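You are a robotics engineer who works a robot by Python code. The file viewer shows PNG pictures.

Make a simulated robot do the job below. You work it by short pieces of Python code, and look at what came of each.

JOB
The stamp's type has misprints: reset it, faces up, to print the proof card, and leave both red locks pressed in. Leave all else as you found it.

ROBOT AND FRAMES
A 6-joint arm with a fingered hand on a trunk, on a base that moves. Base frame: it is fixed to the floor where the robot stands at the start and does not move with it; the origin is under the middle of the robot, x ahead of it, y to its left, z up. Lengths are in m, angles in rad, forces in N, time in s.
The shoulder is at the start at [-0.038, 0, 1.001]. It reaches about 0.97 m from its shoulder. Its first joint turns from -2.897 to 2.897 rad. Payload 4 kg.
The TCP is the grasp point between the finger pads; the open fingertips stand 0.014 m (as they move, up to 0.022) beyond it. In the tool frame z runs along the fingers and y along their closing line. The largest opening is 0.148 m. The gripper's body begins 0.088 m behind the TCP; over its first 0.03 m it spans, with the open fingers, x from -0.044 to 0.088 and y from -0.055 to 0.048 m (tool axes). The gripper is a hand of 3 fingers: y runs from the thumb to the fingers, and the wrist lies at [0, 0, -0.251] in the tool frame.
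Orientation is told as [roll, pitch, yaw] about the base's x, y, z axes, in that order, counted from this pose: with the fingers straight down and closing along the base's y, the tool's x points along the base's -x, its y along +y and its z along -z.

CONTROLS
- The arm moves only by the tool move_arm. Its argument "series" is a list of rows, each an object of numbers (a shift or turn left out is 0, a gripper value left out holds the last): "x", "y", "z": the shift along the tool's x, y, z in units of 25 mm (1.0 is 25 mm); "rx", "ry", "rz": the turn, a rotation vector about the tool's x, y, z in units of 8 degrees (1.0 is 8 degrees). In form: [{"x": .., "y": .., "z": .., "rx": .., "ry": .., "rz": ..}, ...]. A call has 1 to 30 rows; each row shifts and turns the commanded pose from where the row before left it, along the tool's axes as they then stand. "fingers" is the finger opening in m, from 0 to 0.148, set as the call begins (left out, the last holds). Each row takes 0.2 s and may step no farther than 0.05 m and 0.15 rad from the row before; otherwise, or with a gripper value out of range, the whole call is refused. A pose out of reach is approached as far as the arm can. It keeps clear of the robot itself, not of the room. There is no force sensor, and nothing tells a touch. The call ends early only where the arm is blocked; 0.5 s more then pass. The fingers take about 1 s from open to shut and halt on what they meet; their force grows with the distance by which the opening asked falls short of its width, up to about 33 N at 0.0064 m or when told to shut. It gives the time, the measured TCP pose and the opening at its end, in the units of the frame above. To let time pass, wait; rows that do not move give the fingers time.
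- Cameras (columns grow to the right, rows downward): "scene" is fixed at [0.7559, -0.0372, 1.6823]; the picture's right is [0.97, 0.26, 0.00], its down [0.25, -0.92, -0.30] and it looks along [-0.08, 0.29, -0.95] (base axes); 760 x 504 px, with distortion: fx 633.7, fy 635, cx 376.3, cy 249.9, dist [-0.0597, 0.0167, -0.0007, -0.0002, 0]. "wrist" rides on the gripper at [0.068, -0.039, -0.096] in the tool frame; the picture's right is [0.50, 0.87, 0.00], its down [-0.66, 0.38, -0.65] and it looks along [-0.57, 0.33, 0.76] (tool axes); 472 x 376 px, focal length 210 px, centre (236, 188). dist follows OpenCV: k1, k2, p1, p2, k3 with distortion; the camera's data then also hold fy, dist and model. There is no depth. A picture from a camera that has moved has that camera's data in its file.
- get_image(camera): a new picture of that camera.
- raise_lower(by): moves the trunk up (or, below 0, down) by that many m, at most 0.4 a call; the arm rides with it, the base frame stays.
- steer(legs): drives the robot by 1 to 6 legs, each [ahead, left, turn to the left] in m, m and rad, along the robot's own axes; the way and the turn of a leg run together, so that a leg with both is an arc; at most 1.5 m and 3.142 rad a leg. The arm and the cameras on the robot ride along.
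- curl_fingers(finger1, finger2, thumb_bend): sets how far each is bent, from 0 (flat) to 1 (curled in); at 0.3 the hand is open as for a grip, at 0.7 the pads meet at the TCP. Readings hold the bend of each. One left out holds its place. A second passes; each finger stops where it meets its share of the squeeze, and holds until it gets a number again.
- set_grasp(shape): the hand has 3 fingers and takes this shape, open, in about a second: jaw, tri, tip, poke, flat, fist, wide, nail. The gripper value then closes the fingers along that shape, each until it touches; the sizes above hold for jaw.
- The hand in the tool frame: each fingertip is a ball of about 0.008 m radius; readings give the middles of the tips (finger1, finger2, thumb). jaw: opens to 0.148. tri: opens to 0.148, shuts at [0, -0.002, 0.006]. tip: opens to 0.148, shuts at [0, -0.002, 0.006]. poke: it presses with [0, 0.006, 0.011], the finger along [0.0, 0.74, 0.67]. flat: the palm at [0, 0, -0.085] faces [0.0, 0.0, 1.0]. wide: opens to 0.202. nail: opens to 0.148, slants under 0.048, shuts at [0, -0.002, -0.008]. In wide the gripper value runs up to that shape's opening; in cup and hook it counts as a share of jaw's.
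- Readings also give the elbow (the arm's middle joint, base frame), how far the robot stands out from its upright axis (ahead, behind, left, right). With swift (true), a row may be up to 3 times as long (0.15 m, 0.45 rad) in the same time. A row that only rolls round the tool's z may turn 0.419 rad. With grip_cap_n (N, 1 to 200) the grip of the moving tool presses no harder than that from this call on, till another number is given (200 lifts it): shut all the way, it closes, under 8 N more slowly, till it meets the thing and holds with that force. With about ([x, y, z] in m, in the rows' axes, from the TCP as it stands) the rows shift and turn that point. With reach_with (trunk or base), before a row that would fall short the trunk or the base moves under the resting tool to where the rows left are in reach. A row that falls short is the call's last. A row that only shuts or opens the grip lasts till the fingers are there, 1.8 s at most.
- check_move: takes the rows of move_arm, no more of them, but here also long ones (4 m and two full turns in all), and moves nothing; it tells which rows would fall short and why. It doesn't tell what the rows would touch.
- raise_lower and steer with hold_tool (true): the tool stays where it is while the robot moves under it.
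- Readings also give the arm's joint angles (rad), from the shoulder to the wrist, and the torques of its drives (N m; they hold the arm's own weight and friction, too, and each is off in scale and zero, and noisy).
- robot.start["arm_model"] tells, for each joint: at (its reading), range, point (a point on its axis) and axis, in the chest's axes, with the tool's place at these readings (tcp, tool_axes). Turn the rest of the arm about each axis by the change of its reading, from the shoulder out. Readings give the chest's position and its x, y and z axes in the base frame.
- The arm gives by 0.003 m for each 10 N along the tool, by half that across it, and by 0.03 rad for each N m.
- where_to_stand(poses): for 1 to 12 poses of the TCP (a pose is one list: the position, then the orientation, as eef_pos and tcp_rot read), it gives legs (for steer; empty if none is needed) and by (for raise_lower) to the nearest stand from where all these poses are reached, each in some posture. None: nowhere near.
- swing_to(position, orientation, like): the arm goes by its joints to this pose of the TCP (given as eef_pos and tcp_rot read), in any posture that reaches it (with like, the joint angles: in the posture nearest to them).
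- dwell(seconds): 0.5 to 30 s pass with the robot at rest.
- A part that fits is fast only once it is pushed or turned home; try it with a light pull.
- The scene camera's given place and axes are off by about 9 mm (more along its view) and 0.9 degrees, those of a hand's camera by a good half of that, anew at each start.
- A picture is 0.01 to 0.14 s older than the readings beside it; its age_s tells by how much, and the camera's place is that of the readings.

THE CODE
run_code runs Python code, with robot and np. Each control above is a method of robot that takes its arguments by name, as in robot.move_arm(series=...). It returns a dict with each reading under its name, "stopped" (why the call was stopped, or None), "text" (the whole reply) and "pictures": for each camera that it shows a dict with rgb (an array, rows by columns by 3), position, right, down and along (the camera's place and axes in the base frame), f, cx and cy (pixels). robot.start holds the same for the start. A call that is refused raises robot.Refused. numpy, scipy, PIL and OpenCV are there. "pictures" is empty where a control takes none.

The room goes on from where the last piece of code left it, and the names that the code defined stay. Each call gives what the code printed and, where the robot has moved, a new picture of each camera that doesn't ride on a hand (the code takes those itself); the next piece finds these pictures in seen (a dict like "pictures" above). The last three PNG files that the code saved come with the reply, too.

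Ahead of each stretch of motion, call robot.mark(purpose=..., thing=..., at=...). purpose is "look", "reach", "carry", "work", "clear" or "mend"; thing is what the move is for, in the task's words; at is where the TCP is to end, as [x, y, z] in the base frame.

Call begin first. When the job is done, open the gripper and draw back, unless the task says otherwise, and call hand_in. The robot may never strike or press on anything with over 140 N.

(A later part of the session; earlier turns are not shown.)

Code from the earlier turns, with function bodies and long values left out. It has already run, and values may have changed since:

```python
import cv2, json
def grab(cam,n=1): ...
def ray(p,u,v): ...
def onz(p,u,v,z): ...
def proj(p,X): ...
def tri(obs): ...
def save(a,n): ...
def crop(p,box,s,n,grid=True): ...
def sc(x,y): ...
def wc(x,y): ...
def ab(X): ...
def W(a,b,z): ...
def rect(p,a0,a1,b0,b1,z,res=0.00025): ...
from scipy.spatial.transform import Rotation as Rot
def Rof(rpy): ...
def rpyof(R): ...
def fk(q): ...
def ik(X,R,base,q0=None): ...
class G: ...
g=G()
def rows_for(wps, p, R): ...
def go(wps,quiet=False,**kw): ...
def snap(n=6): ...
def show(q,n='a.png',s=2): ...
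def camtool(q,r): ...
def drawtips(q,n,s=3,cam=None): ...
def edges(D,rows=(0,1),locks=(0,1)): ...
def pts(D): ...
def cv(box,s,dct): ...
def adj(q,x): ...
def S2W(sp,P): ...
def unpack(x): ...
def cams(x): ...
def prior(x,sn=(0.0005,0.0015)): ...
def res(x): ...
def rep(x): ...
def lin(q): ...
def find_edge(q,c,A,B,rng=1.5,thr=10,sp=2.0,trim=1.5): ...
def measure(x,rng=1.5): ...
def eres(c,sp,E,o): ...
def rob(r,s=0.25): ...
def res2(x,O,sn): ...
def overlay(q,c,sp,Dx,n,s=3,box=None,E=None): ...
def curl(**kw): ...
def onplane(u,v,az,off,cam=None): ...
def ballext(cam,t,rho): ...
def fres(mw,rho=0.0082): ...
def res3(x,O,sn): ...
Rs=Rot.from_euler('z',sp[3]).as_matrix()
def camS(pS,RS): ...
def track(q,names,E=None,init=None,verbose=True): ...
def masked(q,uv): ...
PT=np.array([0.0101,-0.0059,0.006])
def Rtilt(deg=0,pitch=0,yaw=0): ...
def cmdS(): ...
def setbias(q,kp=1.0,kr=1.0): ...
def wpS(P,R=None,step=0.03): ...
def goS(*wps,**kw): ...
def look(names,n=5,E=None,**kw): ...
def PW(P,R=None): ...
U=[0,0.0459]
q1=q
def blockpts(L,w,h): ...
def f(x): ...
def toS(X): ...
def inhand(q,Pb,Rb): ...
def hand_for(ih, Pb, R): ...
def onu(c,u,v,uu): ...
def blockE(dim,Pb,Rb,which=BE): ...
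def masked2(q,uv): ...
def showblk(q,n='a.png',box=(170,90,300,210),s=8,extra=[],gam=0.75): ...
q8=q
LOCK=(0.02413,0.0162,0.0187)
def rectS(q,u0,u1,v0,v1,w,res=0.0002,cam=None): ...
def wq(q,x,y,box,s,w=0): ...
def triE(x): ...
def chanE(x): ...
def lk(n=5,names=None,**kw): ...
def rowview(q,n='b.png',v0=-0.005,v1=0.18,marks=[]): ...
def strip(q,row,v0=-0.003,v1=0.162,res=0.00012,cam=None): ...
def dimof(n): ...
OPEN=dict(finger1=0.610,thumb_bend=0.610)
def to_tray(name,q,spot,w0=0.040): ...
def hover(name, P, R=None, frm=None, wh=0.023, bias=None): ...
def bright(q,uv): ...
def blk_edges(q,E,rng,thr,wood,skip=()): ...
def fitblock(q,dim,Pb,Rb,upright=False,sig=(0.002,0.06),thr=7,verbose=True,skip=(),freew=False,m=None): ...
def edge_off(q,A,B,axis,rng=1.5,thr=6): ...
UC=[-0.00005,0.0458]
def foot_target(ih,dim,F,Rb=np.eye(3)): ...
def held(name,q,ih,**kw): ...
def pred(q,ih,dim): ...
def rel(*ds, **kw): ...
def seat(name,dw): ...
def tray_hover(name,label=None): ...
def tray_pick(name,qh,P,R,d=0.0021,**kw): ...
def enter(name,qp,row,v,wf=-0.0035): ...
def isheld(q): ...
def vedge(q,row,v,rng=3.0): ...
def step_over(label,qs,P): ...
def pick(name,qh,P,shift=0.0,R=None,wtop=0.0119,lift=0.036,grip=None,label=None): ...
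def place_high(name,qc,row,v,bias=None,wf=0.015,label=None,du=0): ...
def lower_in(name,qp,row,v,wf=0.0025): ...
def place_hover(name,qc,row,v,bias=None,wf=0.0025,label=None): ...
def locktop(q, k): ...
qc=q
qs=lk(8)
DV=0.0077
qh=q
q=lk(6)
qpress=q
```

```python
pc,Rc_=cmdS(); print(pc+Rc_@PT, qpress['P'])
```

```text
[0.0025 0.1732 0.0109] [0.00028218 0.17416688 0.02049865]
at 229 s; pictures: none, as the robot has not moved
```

```python
robot.mark(purpose='work',thing='lower red lock (check with a light pull)',at=PW([0,0.1663,0.0102]))
rel(([0,0,0.010],0.005),([0,-0.001,0.005],0.005))
curl(**OPEN)
q=lk()
print(cmdS()[0]+cmdS()[1]@PT)
locktop(q,0); showblk(q,'a.png')
```

```text
t 230.9 bend [0.65, 0.04, 0.61] tips [[0.0161, 0.0088, 0.0062], [-0.0956, 0.0553, -0.0121], [-0.0004, -0.0243, 0.0055]] abz [ 0.6959 -0.1095  0.8504] None
t 230.9 pinch [  0.1 172.9  26.4] rot [-0.12  0.31 -0.06] meas-cmd [-2.4  0.7  0.5] f1 [ 15.8 170.8  26.1] th [-21.1 173.1  27. ] tq [1.87, -10.64, 0.39, -5.41, -0.02, -0.2, 0.15]
[0.0025 0.1722 0.0259]
  block top [  0.2 166.3  13. ] foot [  0.07 165.89  -5.72] rot [-1.4  0.3  0.1] w 16.5 n [37  1 31 20  0 10  9] med 0.13
at 231 s; pictures: scene, a.png
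```

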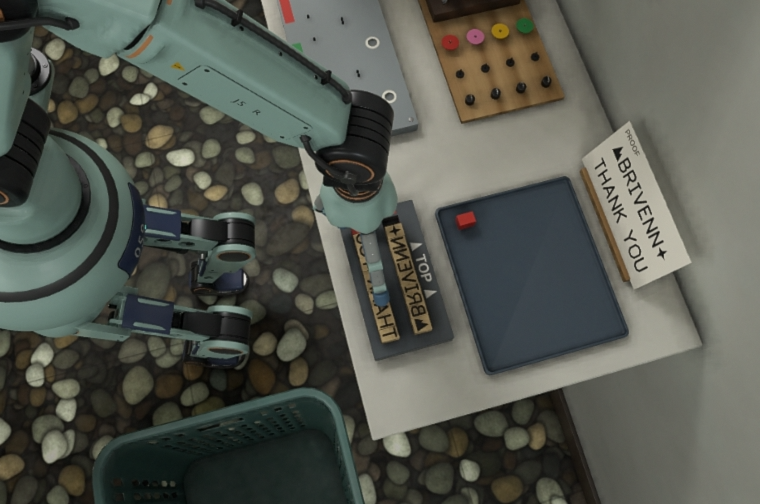

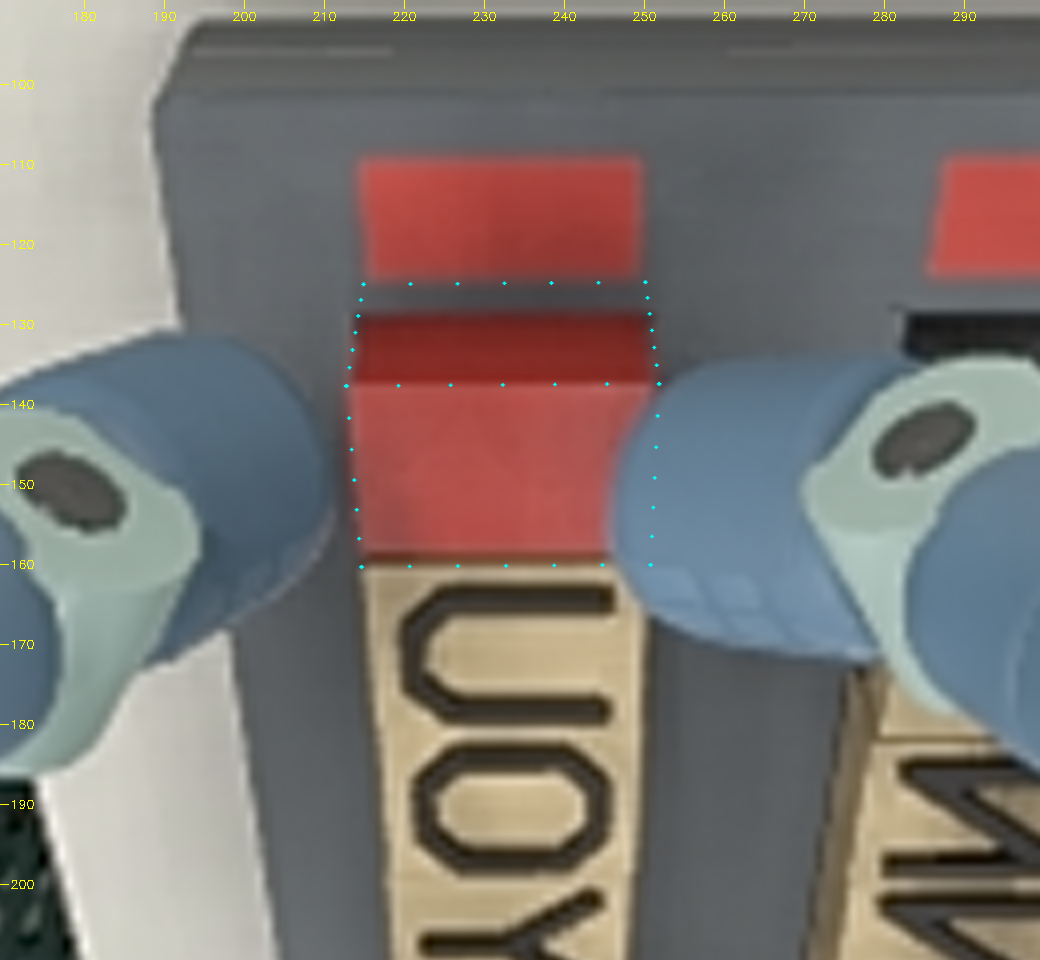

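```python
qL0=q
P,R=fitblock(q,LOCK,np.array([UC[0],0.1656,0.011]),np.eye(3),skip=('bn0bn1',),sig=(0.001,0.01))
showblk(q,'a.png')
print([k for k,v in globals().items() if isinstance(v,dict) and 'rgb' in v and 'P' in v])
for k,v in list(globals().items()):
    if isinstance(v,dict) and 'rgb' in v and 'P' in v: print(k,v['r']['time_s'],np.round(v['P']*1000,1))
```

```text
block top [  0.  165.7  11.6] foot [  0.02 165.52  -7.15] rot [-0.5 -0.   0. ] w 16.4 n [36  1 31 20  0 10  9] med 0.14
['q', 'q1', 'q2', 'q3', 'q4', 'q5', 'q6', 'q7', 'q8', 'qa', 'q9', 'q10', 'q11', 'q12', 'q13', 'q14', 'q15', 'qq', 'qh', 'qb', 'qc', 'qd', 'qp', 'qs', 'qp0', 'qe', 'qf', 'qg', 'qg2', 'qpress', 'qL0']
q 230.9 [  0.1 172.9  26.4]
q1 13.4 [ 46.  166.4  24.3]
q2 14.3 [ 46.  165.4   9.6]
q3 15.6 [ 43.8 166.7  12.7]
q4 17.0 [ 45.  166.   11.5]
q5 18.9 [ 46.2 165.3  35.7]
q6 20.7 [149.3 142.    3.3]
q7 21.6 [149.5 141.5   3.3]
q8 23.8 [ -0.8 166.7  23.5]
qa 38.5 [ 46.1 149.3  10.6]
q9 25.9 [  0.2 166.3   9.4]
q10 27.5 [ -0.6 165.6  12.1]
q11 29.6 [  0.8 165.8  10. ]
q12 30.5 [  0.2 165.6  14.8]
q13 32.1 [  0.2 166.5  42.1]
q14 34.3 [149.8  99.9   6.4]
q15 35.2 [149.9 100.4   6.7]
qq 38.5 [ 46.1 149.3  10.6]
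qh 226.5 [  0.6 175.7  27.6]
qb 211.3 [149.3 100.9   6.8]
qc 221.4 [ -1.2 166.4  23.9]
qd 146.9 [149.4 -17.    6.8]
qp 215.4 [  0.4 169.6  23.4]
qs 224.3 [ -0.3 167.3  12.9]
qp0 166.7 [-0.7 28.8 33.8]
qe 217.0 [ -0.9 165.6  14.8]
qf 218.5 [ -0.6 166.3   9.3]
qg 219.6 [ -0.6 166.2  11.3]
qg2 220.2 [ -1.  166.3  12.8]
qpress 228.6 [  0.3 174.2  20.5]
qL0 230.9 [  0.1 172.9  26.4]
at 231 s; pictures: a.png
```

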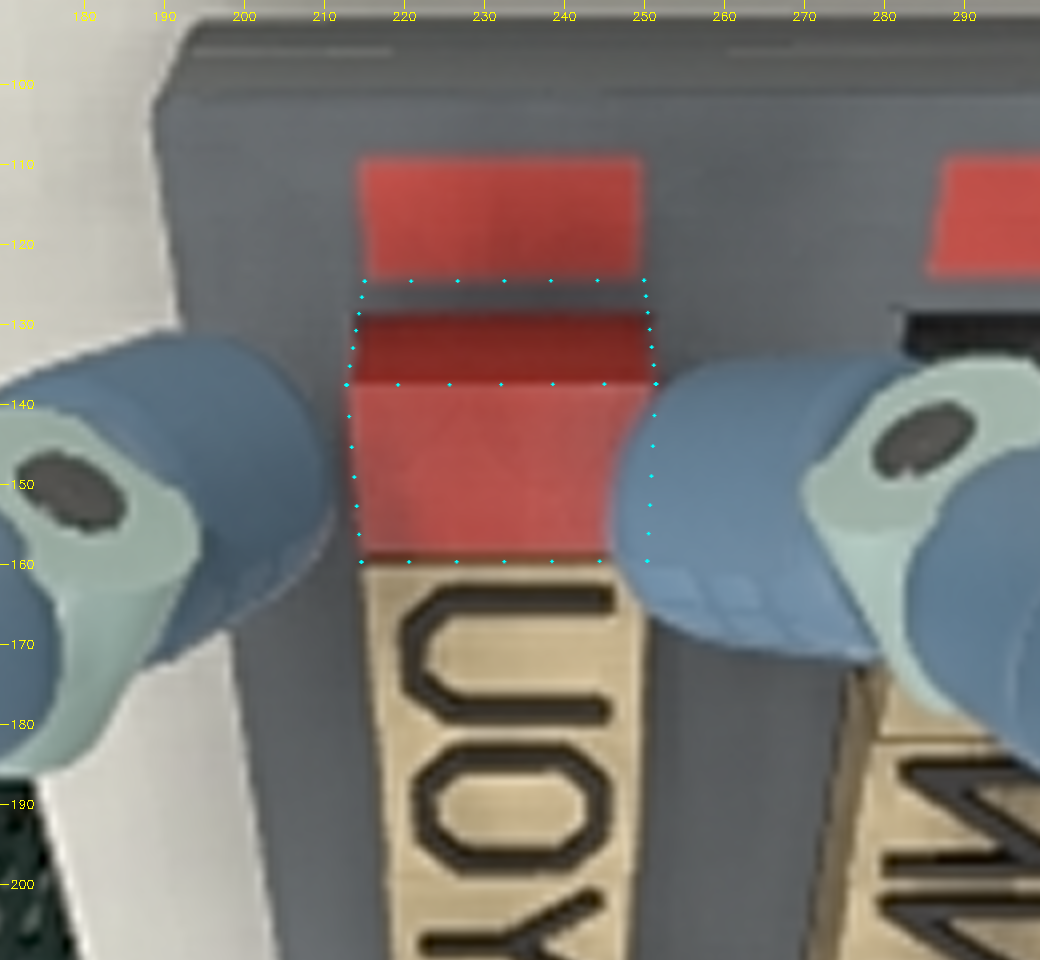

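```python
def lockcmp(qs_,k,n='b.png',w=0.011):
    ims=[]
    for qq_ in qs_:
        a=rectS(qq_,U[k]-0.016,U[k]+0.016,0.148,0.186,w,0.00008)
        ims.append(np.clip(255*(np.clip(a,0,255)/255)**0.8,0,255).astype(np.uint8))
    save(np.concatenate(ims,1).copy(),n)
lockcmp([q8,qh,qL0],0)
def nearedge(q,k,vface=0.1739):
    # height of the top from the near top edge alone, with the near face at v=vface
    c=q['cam']; ws=np.linspace(0.008,0.015,141); prof=[]
    for w in ws:
        uv=proj(c,np.array([[U[k]+d,vface,w] for d in np.linspace(-0.007,0.004,12)]))
        prof.append(np.mean([cv2.getRectSubPix(q['rgb'][...,0].astype(np.float32),(1,1),(float(a),float(b)))[0,0] for a,b in uv]))
    prof=np.array(prof); lo,hi=prof[:15].mean(),prof[-15:].mean()
    return ws[np.argmin(abs(prof-(lo+hi)/2))],lo,hi
for nm in ['q8','qh','qL0']: print(nm,nearedge(globals()[nm],0))
print('q1',nearedge(q1,1))
```

```text
q8 (np.float64(0.011349999999999999), np.float32(110.55931), np.float32(160.04875))
qh (np.float64(0.0144), np.float32(110.35982), np.float32(106.13636))
qL0 (np.float64(0.0113), np.float32(108.26489), np.float32(155.94557))
q1 (np.float64(0.01125), np.float32(107.62366), np.float32(155.13724))
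at 231 s; pictures: b.png
```

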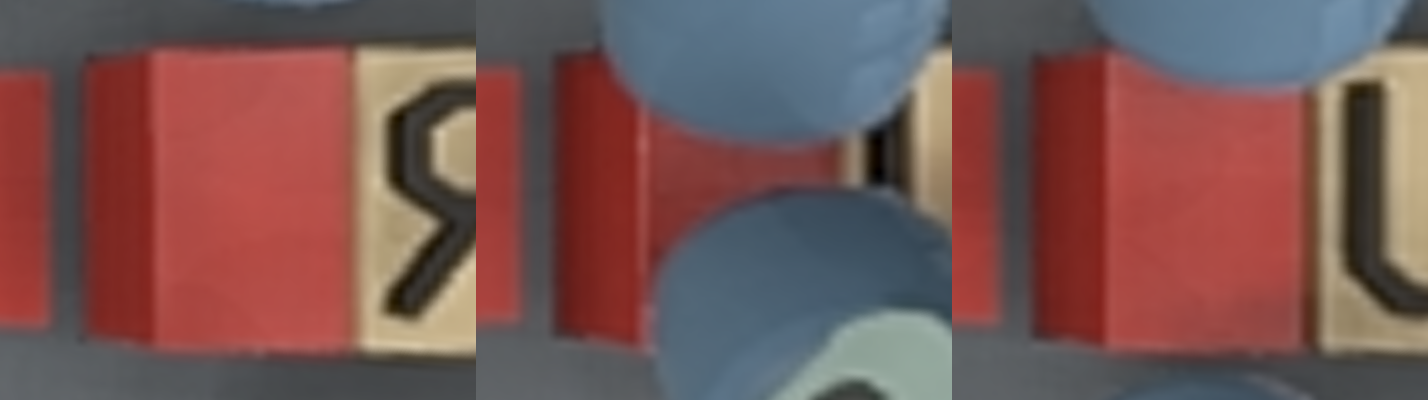

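```python
setbias(qL0,0.6,0.5); print(g.bp)
goS(([0,0.1668,0.021],None,0.006),([0,0.1663,0.0102],None,0.005))
qa=lk()
showblk({k:v for k,v in qa.items() if k!='blk'},'a.png')
```

```text
[-0.00263263  0.0002832   0.00051363]
t 232.4 pinch [ -0.2 166.3  10.4] rot [-0.14  0.31 -0.06] meas-cmd [-2.9  0.3  0.8] f1 [ 20.4 166.5  10.1] th [-21.4 166.4  11.1] tq [2.15, -10.99, 0.18, -5.53, 0.07, -0.26, 0.17]
at 232 s; pictures: scene, a.png
```

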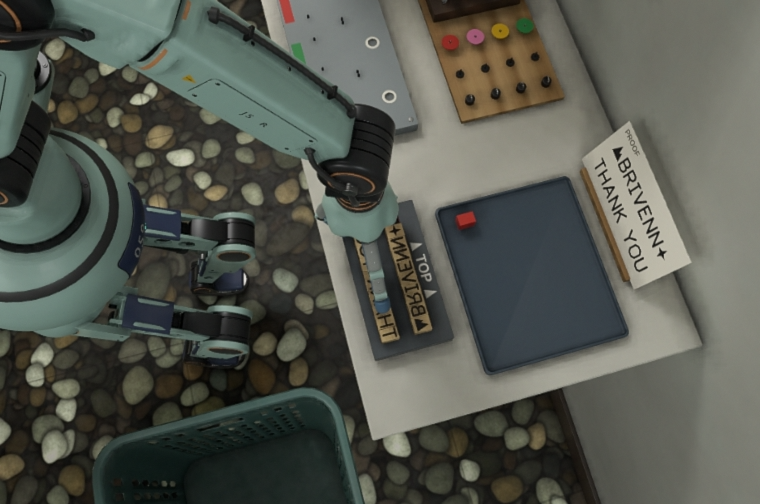

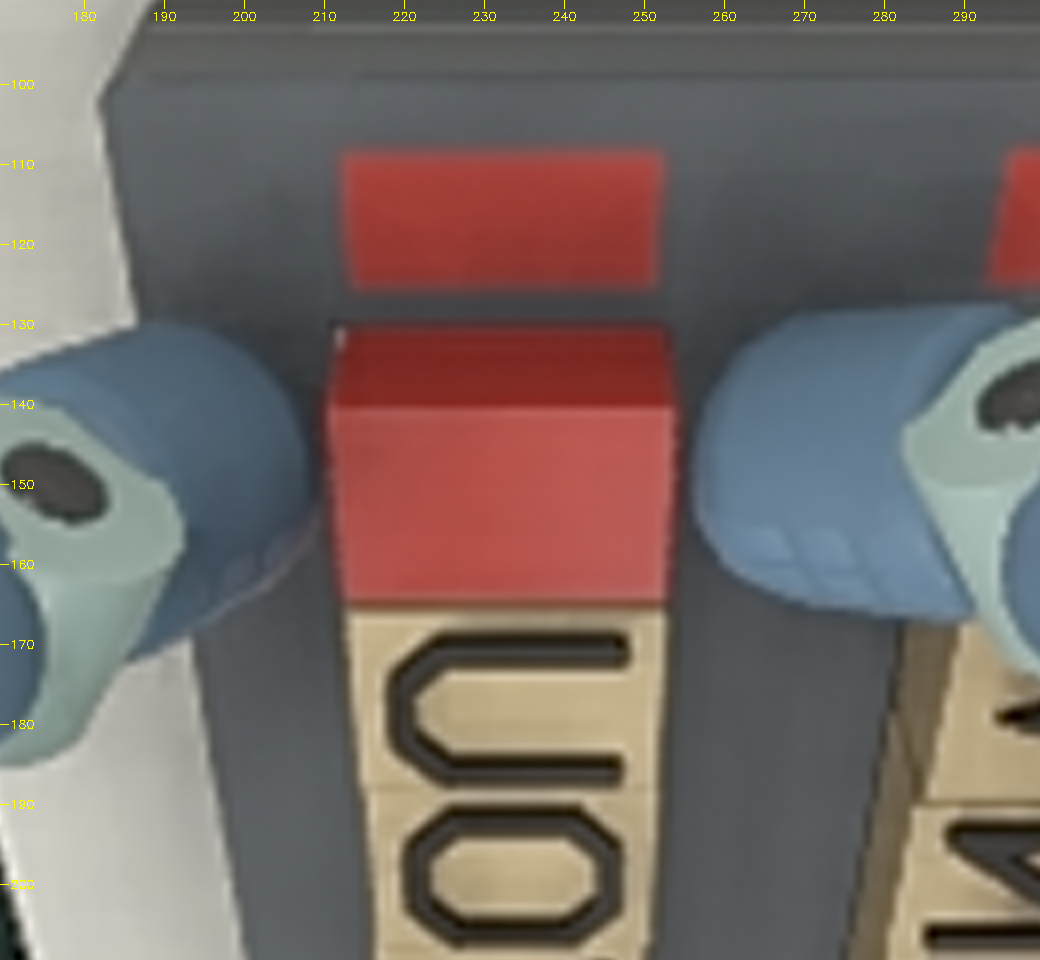

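```python
print('before',nearedge(qa,0))
curl(finger1=0.635,thumb_bend=0.625)
rel(([0,0,0.003],0.0015))
qg=lk()
print('after',nearedge(qg,0), qg['r']['bend'])
lockcmp([qa,qg],0)
showblk({k:v for k,v in qg.items() if k!='blk'},'a.png')
```

```text
before (np.float64(0.0111), np.float32(104.95579), np.float32(157.75288))
t 233.4 bend [0.63, 0.04, 0.62] tips [[0.0176, 0.0116, 0.0062], [-0.0956, 0.0553, -0.0121], [0.0, -0.0239, 0.0061]] abz [ 0.6973 -0.1164  0.8331] None
t 234.3 pinch [  0.2 165.6  13.5] rot [-0.12  0.35 -0.06] meas-cmd [-2.4 -0.4  0.8] f1 [ 17.8 164.9  14. ] th [-19.7 164.9  15.1] tq [1.95, -11.31, 0.22, -5.31, -0.05, 0.17, 0.16]
after (np.float64(0.01115), np.float32(115.217155), np.float32(152.1311)) [0.63, 0.04, 0.61]
at 234 s; pictures: scene, b.png, a.png
```

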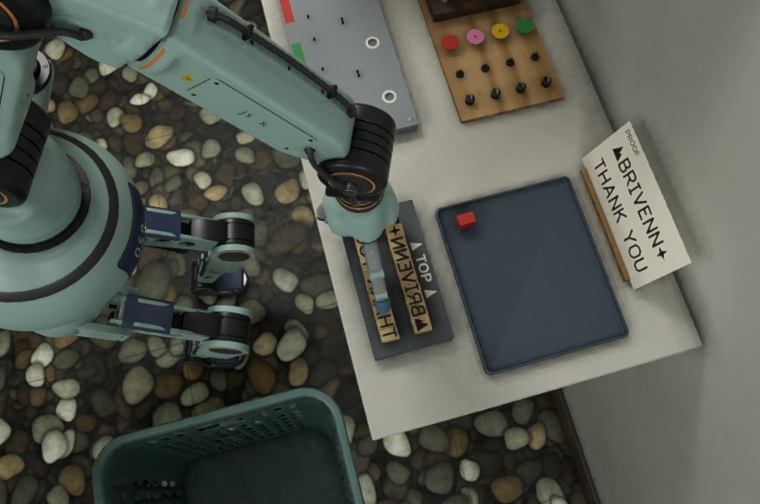

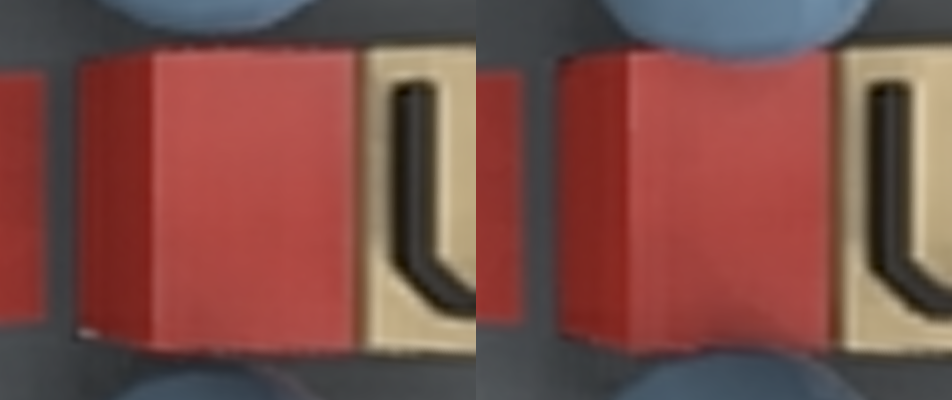

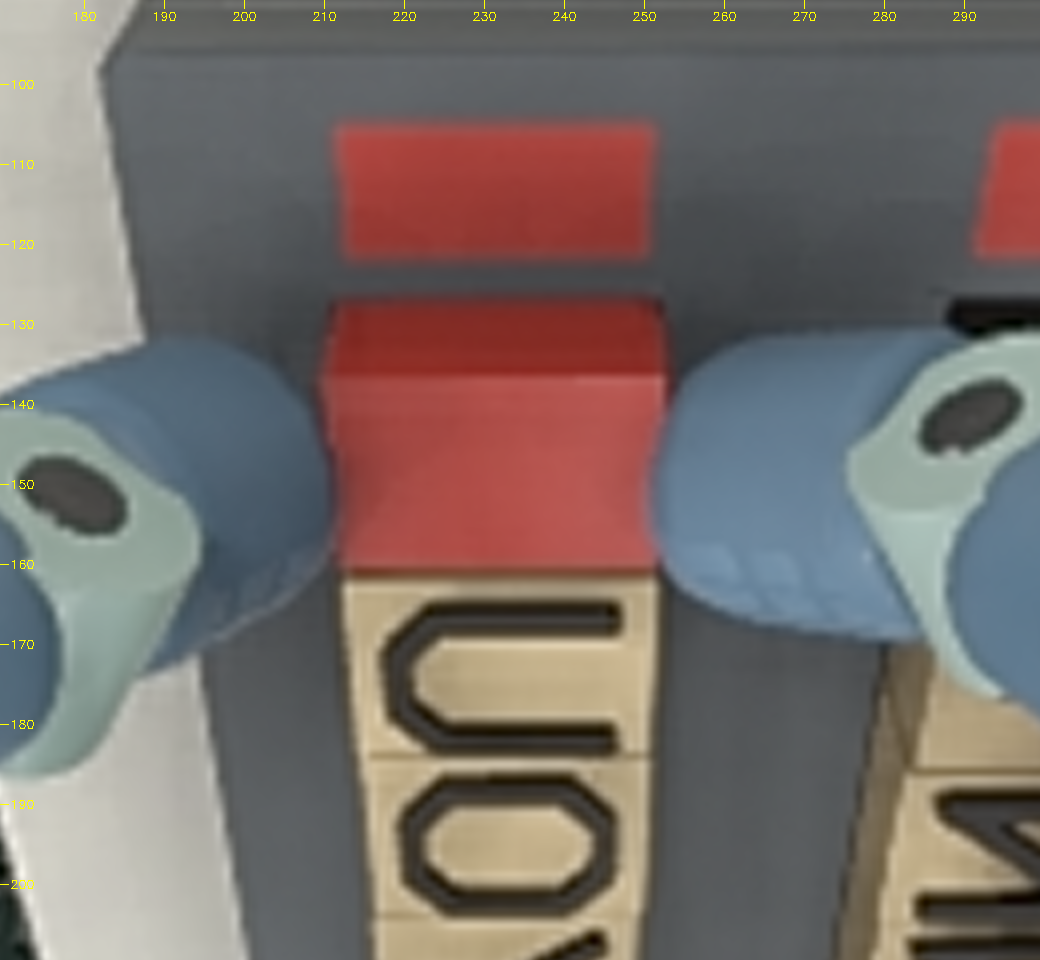

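```python
robot.mark(purpose='clear',thing='lower red lock',at=PW([0,0.166,0.027]))
curl(**OPEN)
qh,P,R=tray_hover('L1',label='upper red lock')
showblk(qh,'a.png'); print(P, np.degrees(Rot.from_matrix(R).as_rotvec()))
```

```text
t 235.3 bend [0.61, 0.04, 0.61] tips [[0.0209, 0.0121, 0.0055], [-0.0956, 0.0553, -0.0121], [0.0001, -0.0242, 0.0059]] abz [ 0.6965 -0.1169  0.8361] None
t 237.8 pinch [149.1 143.1  19.4] rot [0.01 0.28 1.4 ] meas-cmd [-3.   1.2  0.5] f1 [170.1 143.9  19.8] th [128.2 143.1  19.6] tq [2.24, -15.88, 0.16, -6.14, 0.05, -0.29, 0.14]
  block top [150.2 140.1   7.4] foot [150.25 140.07 -11.33] rot [-0.  -0.   1.3] w 16.2 n [38 21 35 21 34 11 11] med 0.06
[0.15024405 0.14007245 0.00736803] [-0.00295849 -0.00364706  1.26746987]
at 238 s; pictures: scene, a.png
```

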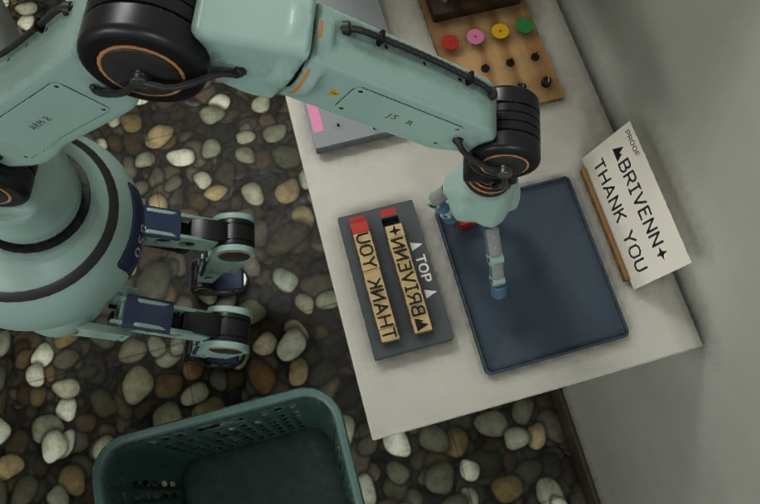

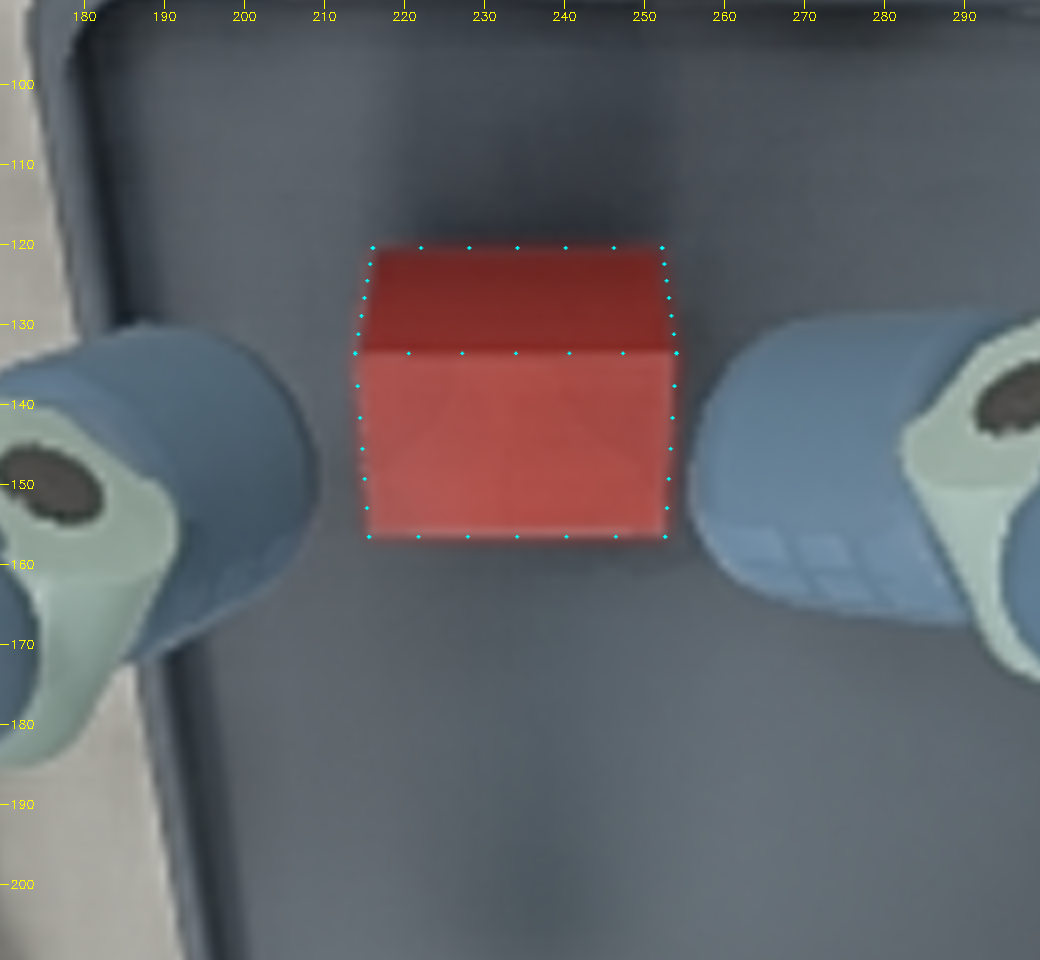

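```python
qb,qc=tray_pick('L1',qh,P,R,d=0.0015,label='upper red lock')
print(qc['ok']); showblk(qc,'a.png')
```

```text
t 240.2 bend [0.63, 0.04, 0.64] tips [[0.0184, 0.0104, 0.0061], [-0.0956, 0.0553, -0.0121], [-0.0003, -0.0202, 0.0068]] abz [ 0.8463 -0.1446  0.8295] None
t 240.2 pinch [149.2 139.5   6.4] rot [ 0.17 -0.1   1.53] meas-cmd [-3.8  0.3  1. ] f1 [167.5 139.    6.3] th [131.7 137.1   5.5] tq [1.94, -14.97, 0.06, -6.1, -0.03, -0.32, 0.17]
t 241.6 pinch [150.  139.1  31.3] rot [ 0.26 -0.14  1.42] meas-cmd [-3.1 -0.   0.8] f1 [168.3 138.6  31.3] th [133.4 136.4  31.1] tq [1.84, -15.4, 0.32, -6.23, -0.03, -0.11, 0.19]
  block top [150.8 138.4  32.5] foot [151.08 138.41  13.78] rot [-0.  -0.7 -0.2] w 16.2 n [41 12 38 13 37 13 13] med 0.1
  held [41 12 38 13 37 13 13]
True
at 242 s; pictures: scene, a.png
```

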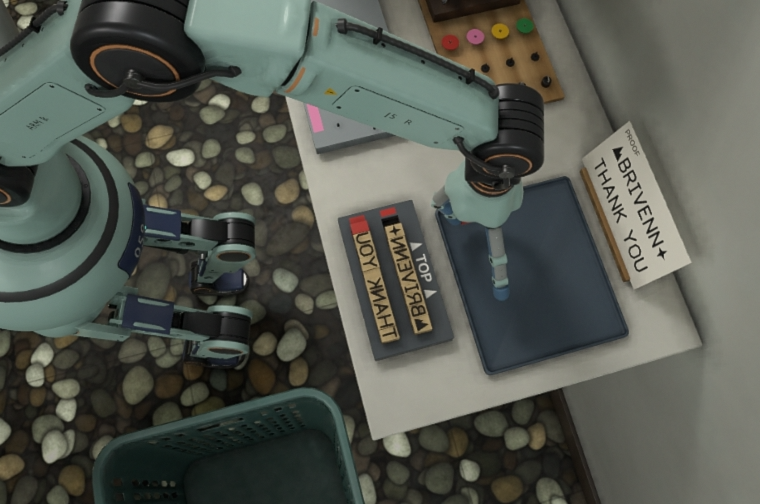

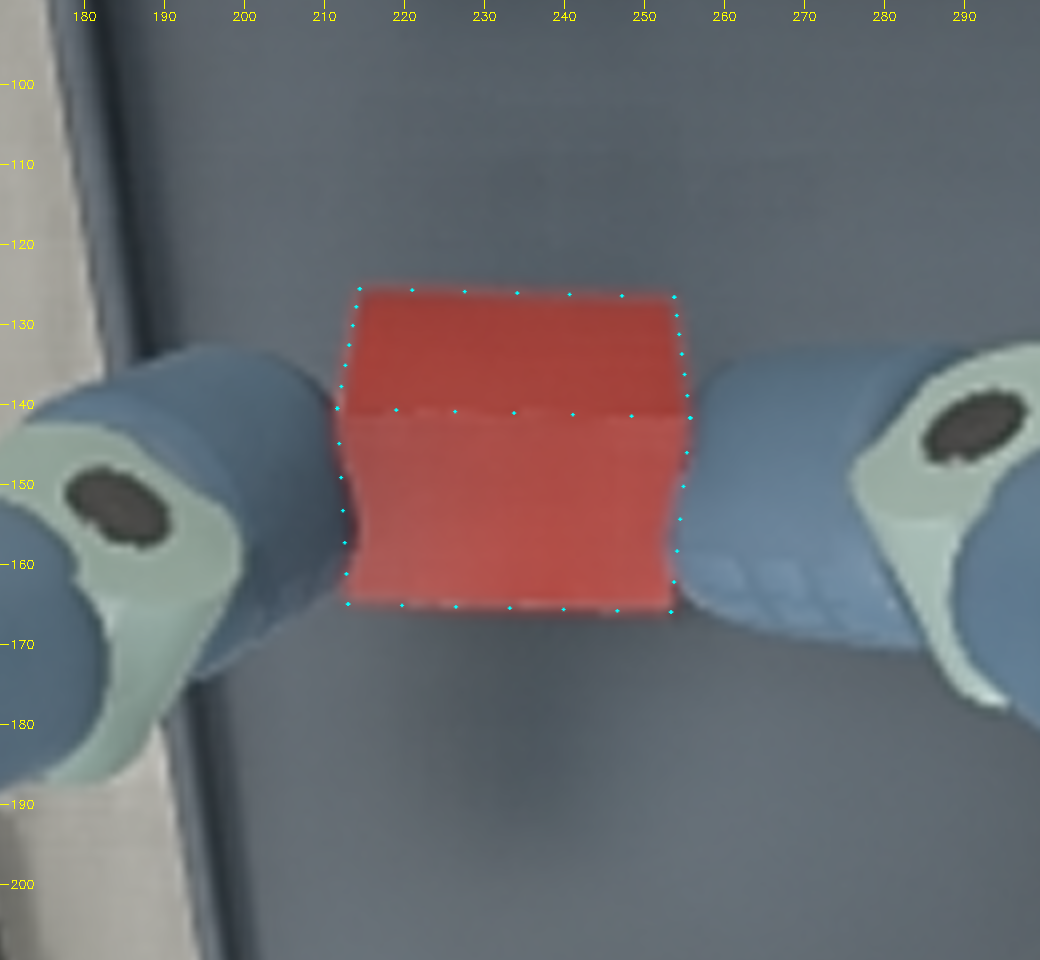

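```python
qp=place_hover('L1',qc,1,0.1682,bias=[-0.0027,-0.0004,0.0006],wf=0.0052,label='upper red lock')
held('L1',qp,g.ih); showblk(qp,'a.png')
```

```text
t 243.7 pinch [ 44.6 169.6  23.3] rot [0.31 0.5  1.93] meas-cmd [-3.   0.3  1.2] f1 [ 62.9 169.3  23.1] th [ 28.  166.8  23.3] tq [1.99, -12.42, 0.28, -5.41, -0.05, -0.23, 0.12]
  pred top [ 45.5 168.9  24.5] foot [ 45.54 168.93   5.8 ] rot [ 0.  -0.1  0.3]
  block top [ 45.5 169.2  24.9] foot [ 45.55 169.27   6.16] rot [ 0.1 -0.3  0.1] w 16.2 n [37 13 38 12  0 13 13] med 0.15
  block top [ 45.5 169.3  24.9] foot [ 45.54 169.12   6.22] rot [-0.5 -0.2  0.1] w 16.2 n [37 13 38 12 37 13 13] med 0.12
at 244 s; pictures: scene, a.png
```

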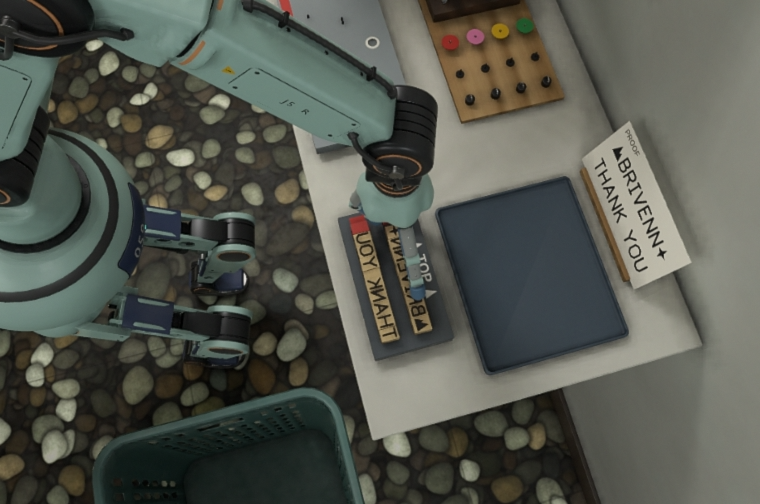

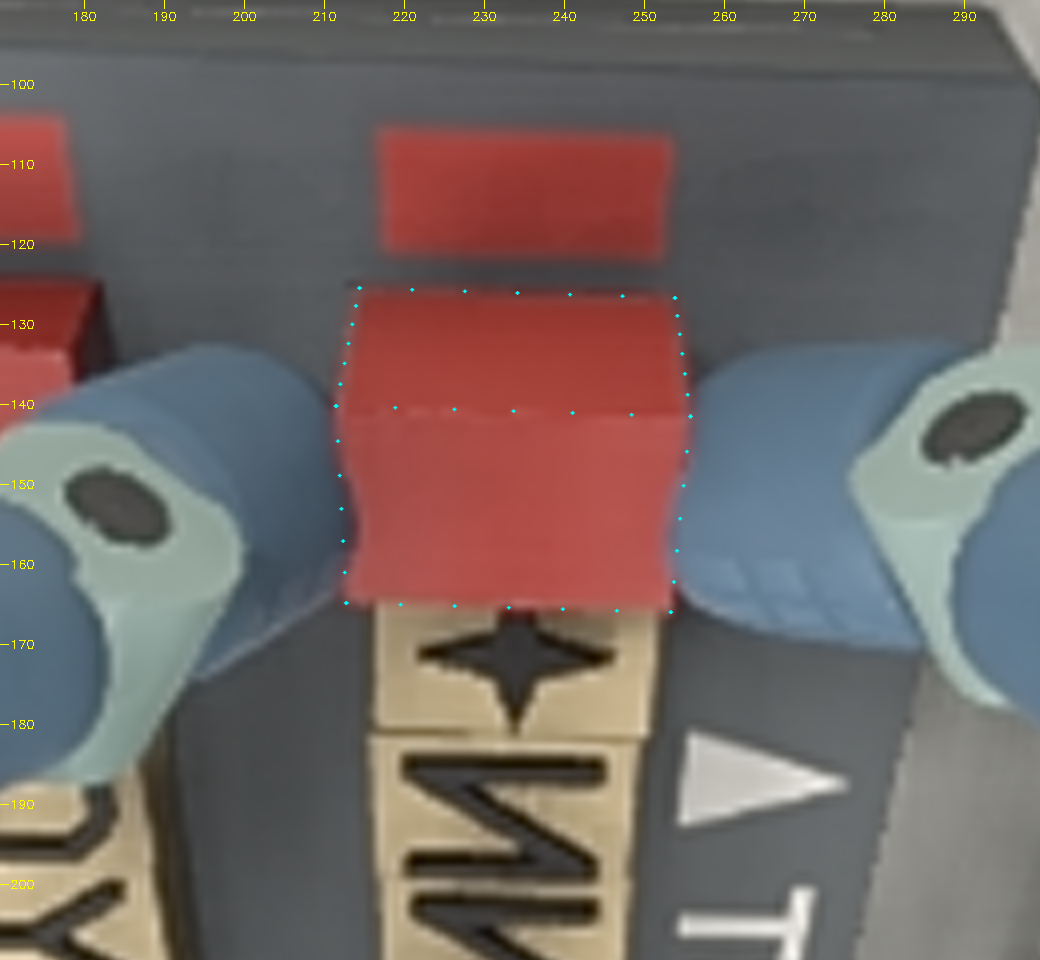

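```python
rel(([0.0002,-0.0036,-0.002],0.002),([0,0,-0.0018],0.002))
qe=lk(8); qe['pred']=pred(qe,g.ih,LOCK); held('L1',qe,g.ih); showblk(qe,'a.png')
```

```text
t 245.0 pinch [ 44.7 166.1  19.7] rot [0.26 0.52 1.93] meas-cmd [-3.2  0.4  1.4] f1 [ 62.9 165.8  19.5] th [ 28.1 163.3  19.7] tq [2.21, -12.49, 0.2, -5.66, 0.04, -0.06, 0.14]
  pred top [ 45.5 165.4  20.9] foot [ 45.57 165.43   2.18] rot [-0.  -0.1  0.3]
  block top [ 45.5 165.7  21.2] foot [ 45.59 165.7    2.51] rot [ 0.  -0.2  0.1] w 16.2 n [42 12 37 13 37 13 13] med 0.13
at 245 s; pictures: scene, a.png
```

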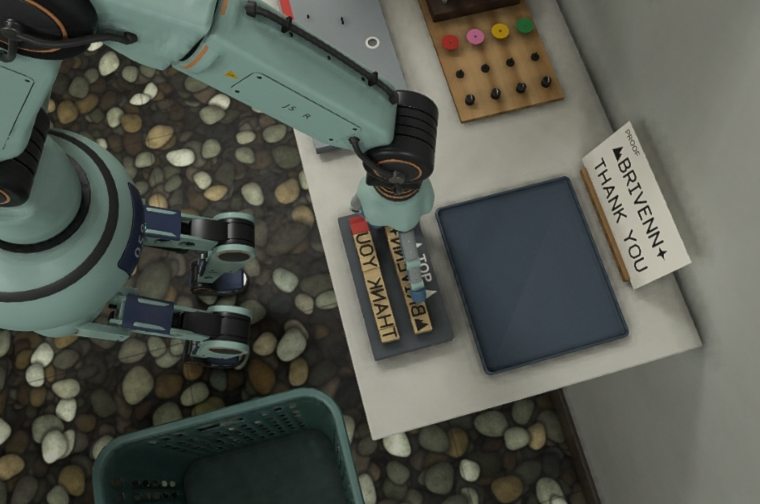

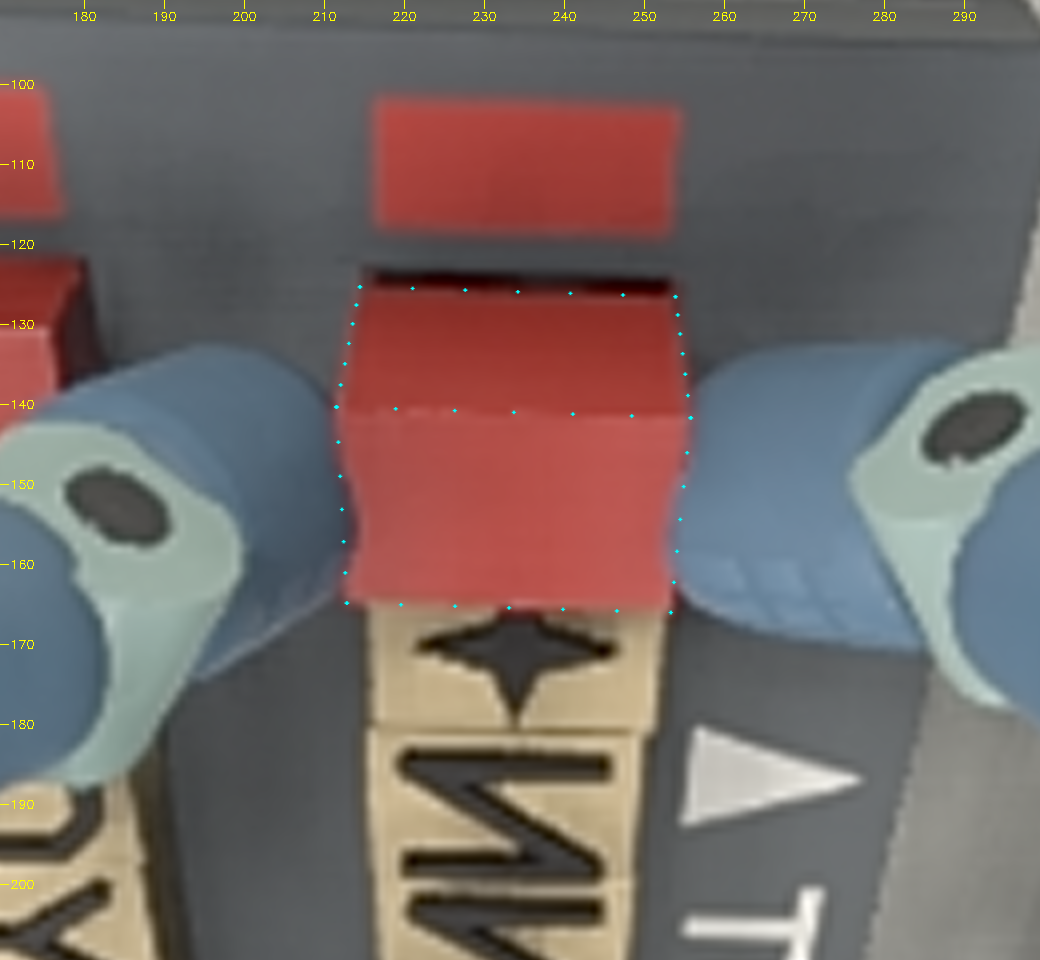

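```python
rel(([0.0002,-0.0003,-0.0012],0.002),([0,0,-0.0045],0.0018))
qe=lk(8); qe['pred']=pred(qe,g.ih,LOCK); held('L1',qe,g.ih,skip=('bn0bn1',)); showblk(qe,'a.png')
```

```text
t 245.9 pinch [ 44.7 165.9  14.7] rot [0.26 0.59 1.91] meas-cmd [-3.3  0.5  2. ] f1 [ 63.  165.6  14.4] th [ 28.1 163.1  14.6] tq [1.71, -12.51, 0.21, -5.32, -0.03, -0.23, 0.15]
  pred top [ 45.6 165.2  15.8] foot [ 45.58 165.22  -2.86] rot [-0.   0.   0.2]
  block top [ 45.6 165.5  16.2] foot [ 45.63 165.81  -2.51] rot [ 0.8 -0.2  0.3] w 16.2 n [42 14 38 13  0 13 13] med 0.13
at 246 s; pictures: scene, a.png
```

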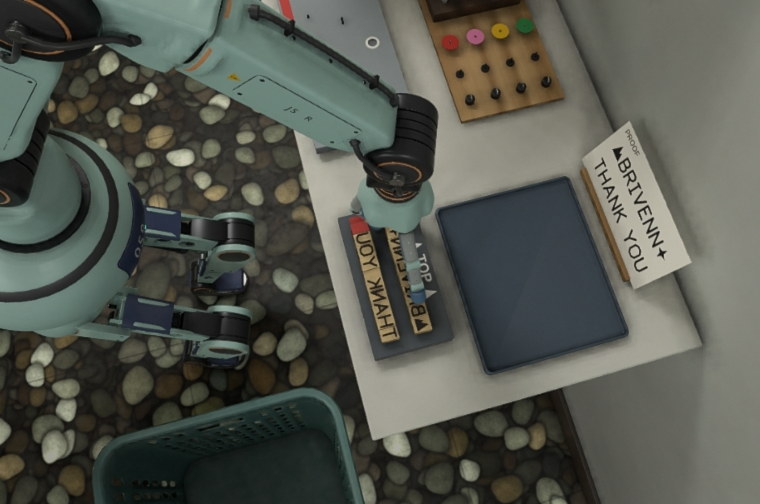

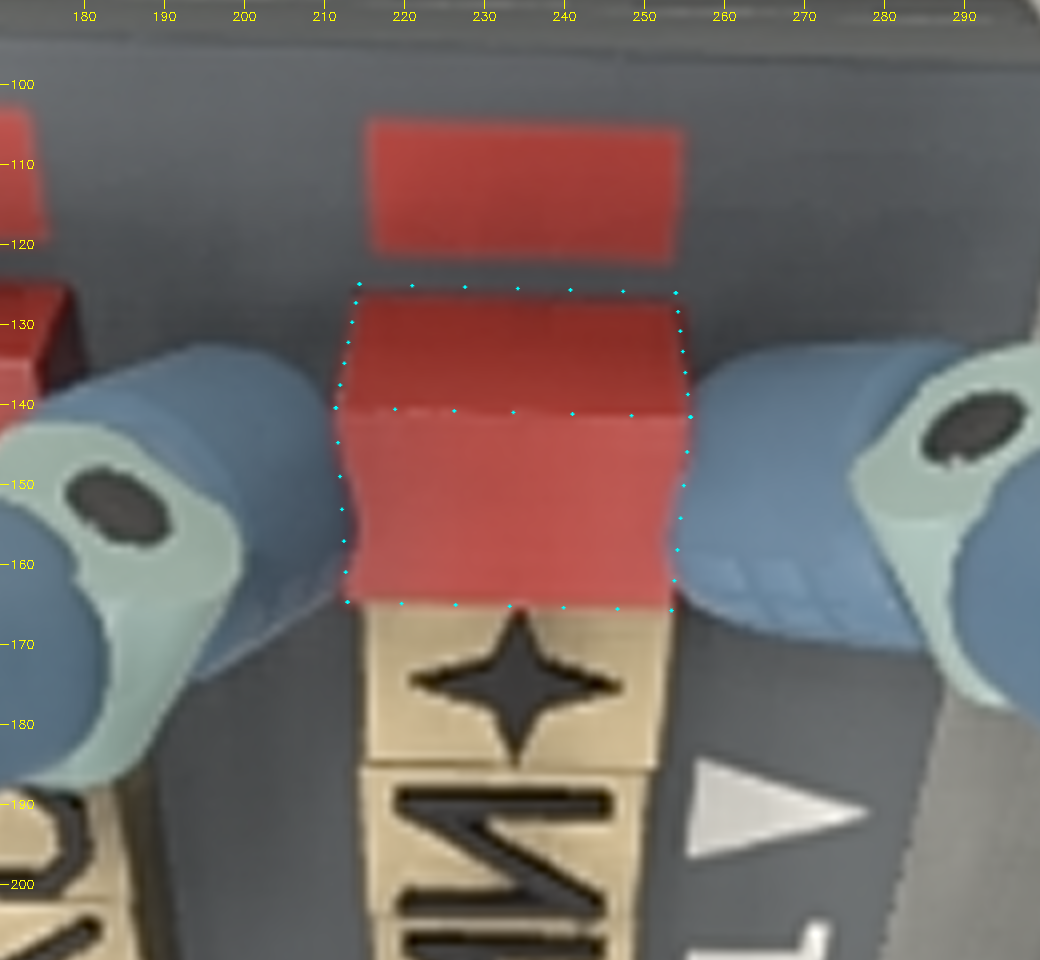

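```python
rel(([0,0,-0.0043],0.002))
qf=lk(5); held('L1',qf,g.ih,skip=('bn0bn1',)); print(nearedge(qf,1))
robot.mark(purpose='work',thing='upper red lock (press it home)',at=PW([UC[1],0.174,0.020]))
curl(**OPEN)
g.bp=np.array([-0.0029,0.0006,0.0008])
goS(([UC[1]-0.0005,0.1663,0.020],qf['RS'],0.006),([UC[1]+0.0004,0.1665+DV,0.0275],None,0.006))
curl(finger1=0.70,thumb_bend=0.70)
qh1=lk(); showblk(qh1,'a.png')
```

```text
t 247.0 pinch [ 44.6 165.2   9.9] rot [0.28 0.47 1.93] meas-cmd [-3.4 -0.2  1.5] f1 [ 62.9 164.9   9.6] th [ 26.1 162.6   9. ] tq [1.95, -12.0, 0.22, -5.09, 0.0, 0.0, 0.11]
  block top [ 45.3 165.   11.6] foot [ 45.9  165.36  -7.12] rot [ 1.1 -1.7  0.7] w 16.2 n [42 21 38 22  0 12 11] med 0.15
(np.float64(0.0129), np.float32(112.94192), np.float32(160.52902))
t 248.3 bend [0.63, 0.04, 0.59] tips [[0.0164, 0.0131, 0.0062], [-0.0956, 0.0553, -0.0121], [0.0, -0.0272, 0.0058]] abz [ 0.7412 -0.119   0.833 ] None
t 250.8 bend [0.66, 0.04, 0.7] tips [[0.0122, 0.0072, 0.0083], [-0.0956, 0.0553, -0.0121], [-0.0002, -0.0083, 0.0064]] abz [ 0.7422 -0.1103  0.8512] None
t 250.8 pinch [ 45.7 173.3  28. ] rot [0.19 0.16 0.09] meas-cmd [-3.4 -0.3  1.3] f1 [ 58.1 168.6  25.6] th [ 38.5 165.6  27.6] tq [1.85, -12.28, 0.28, -5.64, 0.01, -0.22, 0.16]
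at 251 s; pictures: scene, a.png
```

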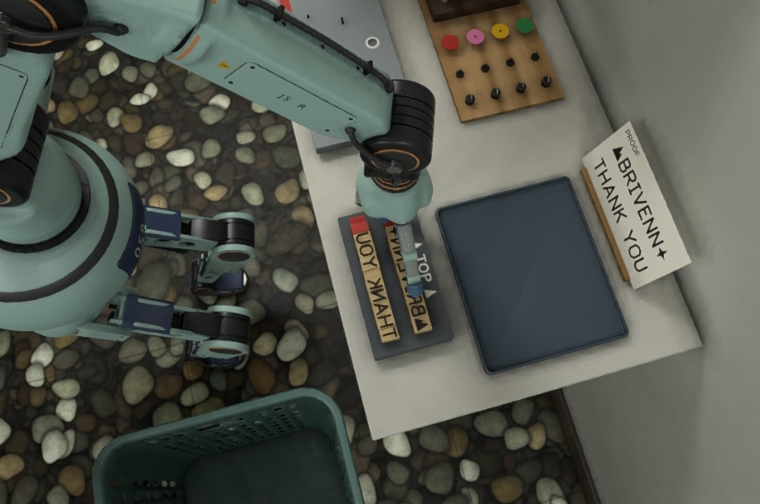

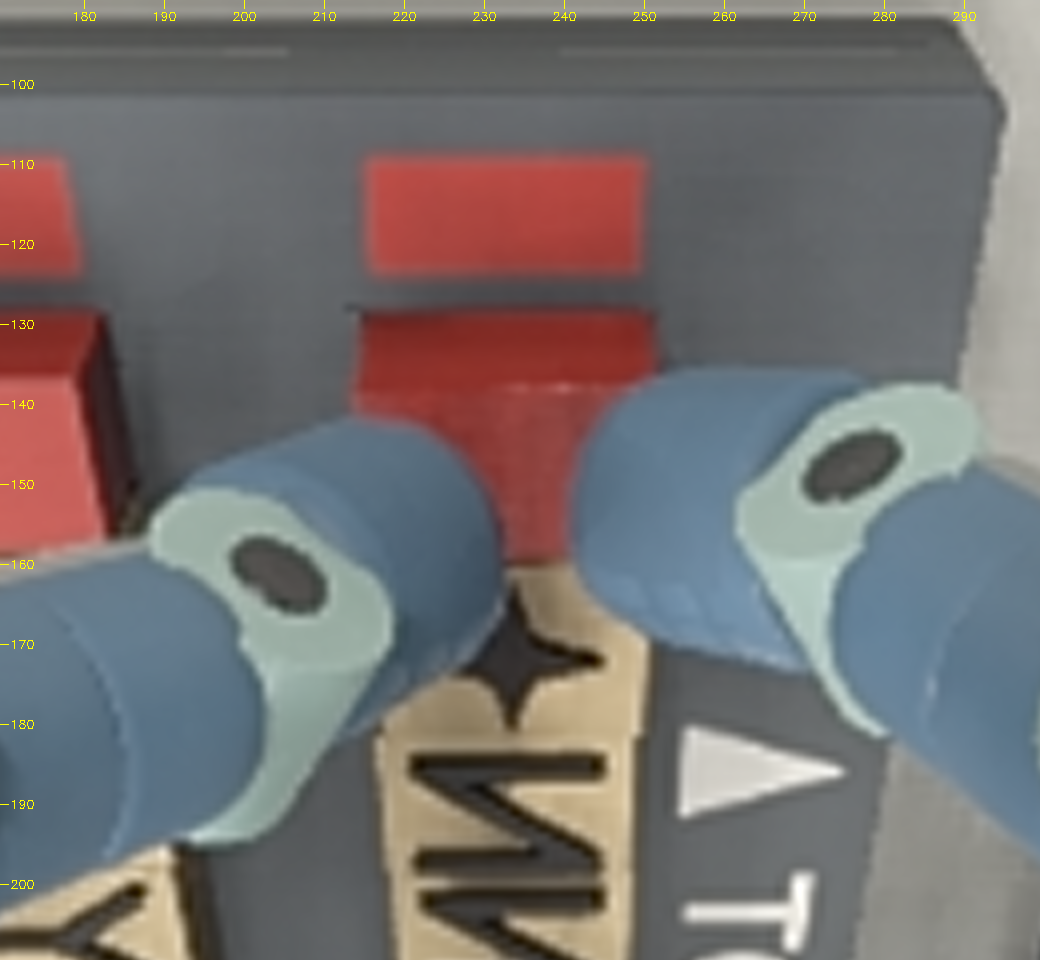

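```python
qh1=lk(); print(qh1['r']['bend']); print(np.round(qpress['tips']*1000,1), qpress['r']['bend'], qpress['r']['joint torques']); print(np.round(qh1['tips']*1000,1))
showblk(qh1,'a.png'); showblk({k:v for k,v in qpress.items() if k!='blk'},'b.png')
```

```text
t 250.8 pinch [ 45.7 173.3  28. ] rot [0.19 0.16 0.09] meas-cmd [-3.4 -0.3  1.3] f1 [ 58.1 168.6  25.6] th [ 38.5 165.6  27.6] tq [1.85, -12.28, 0.28, -5.64, 0.01, -0.22, 0.16]
[0.66, 0.04, 0.7]
[[  7.6 165.9  20.6]
 [  0.4  51.9  38. ]
 [ -5.6 165.8  20.3]] [0.7, 0.04, 0.71] [2.87, -3.24, 0.06, -1.84, -0.47, -0.52, 0.13]
[[ 58.1 168.6  25.6]
 [ 46.1  51.1  45.7]
 [ 38.5 165.6  27.6]]
at 251 s; pictures: a.png, b.png
```

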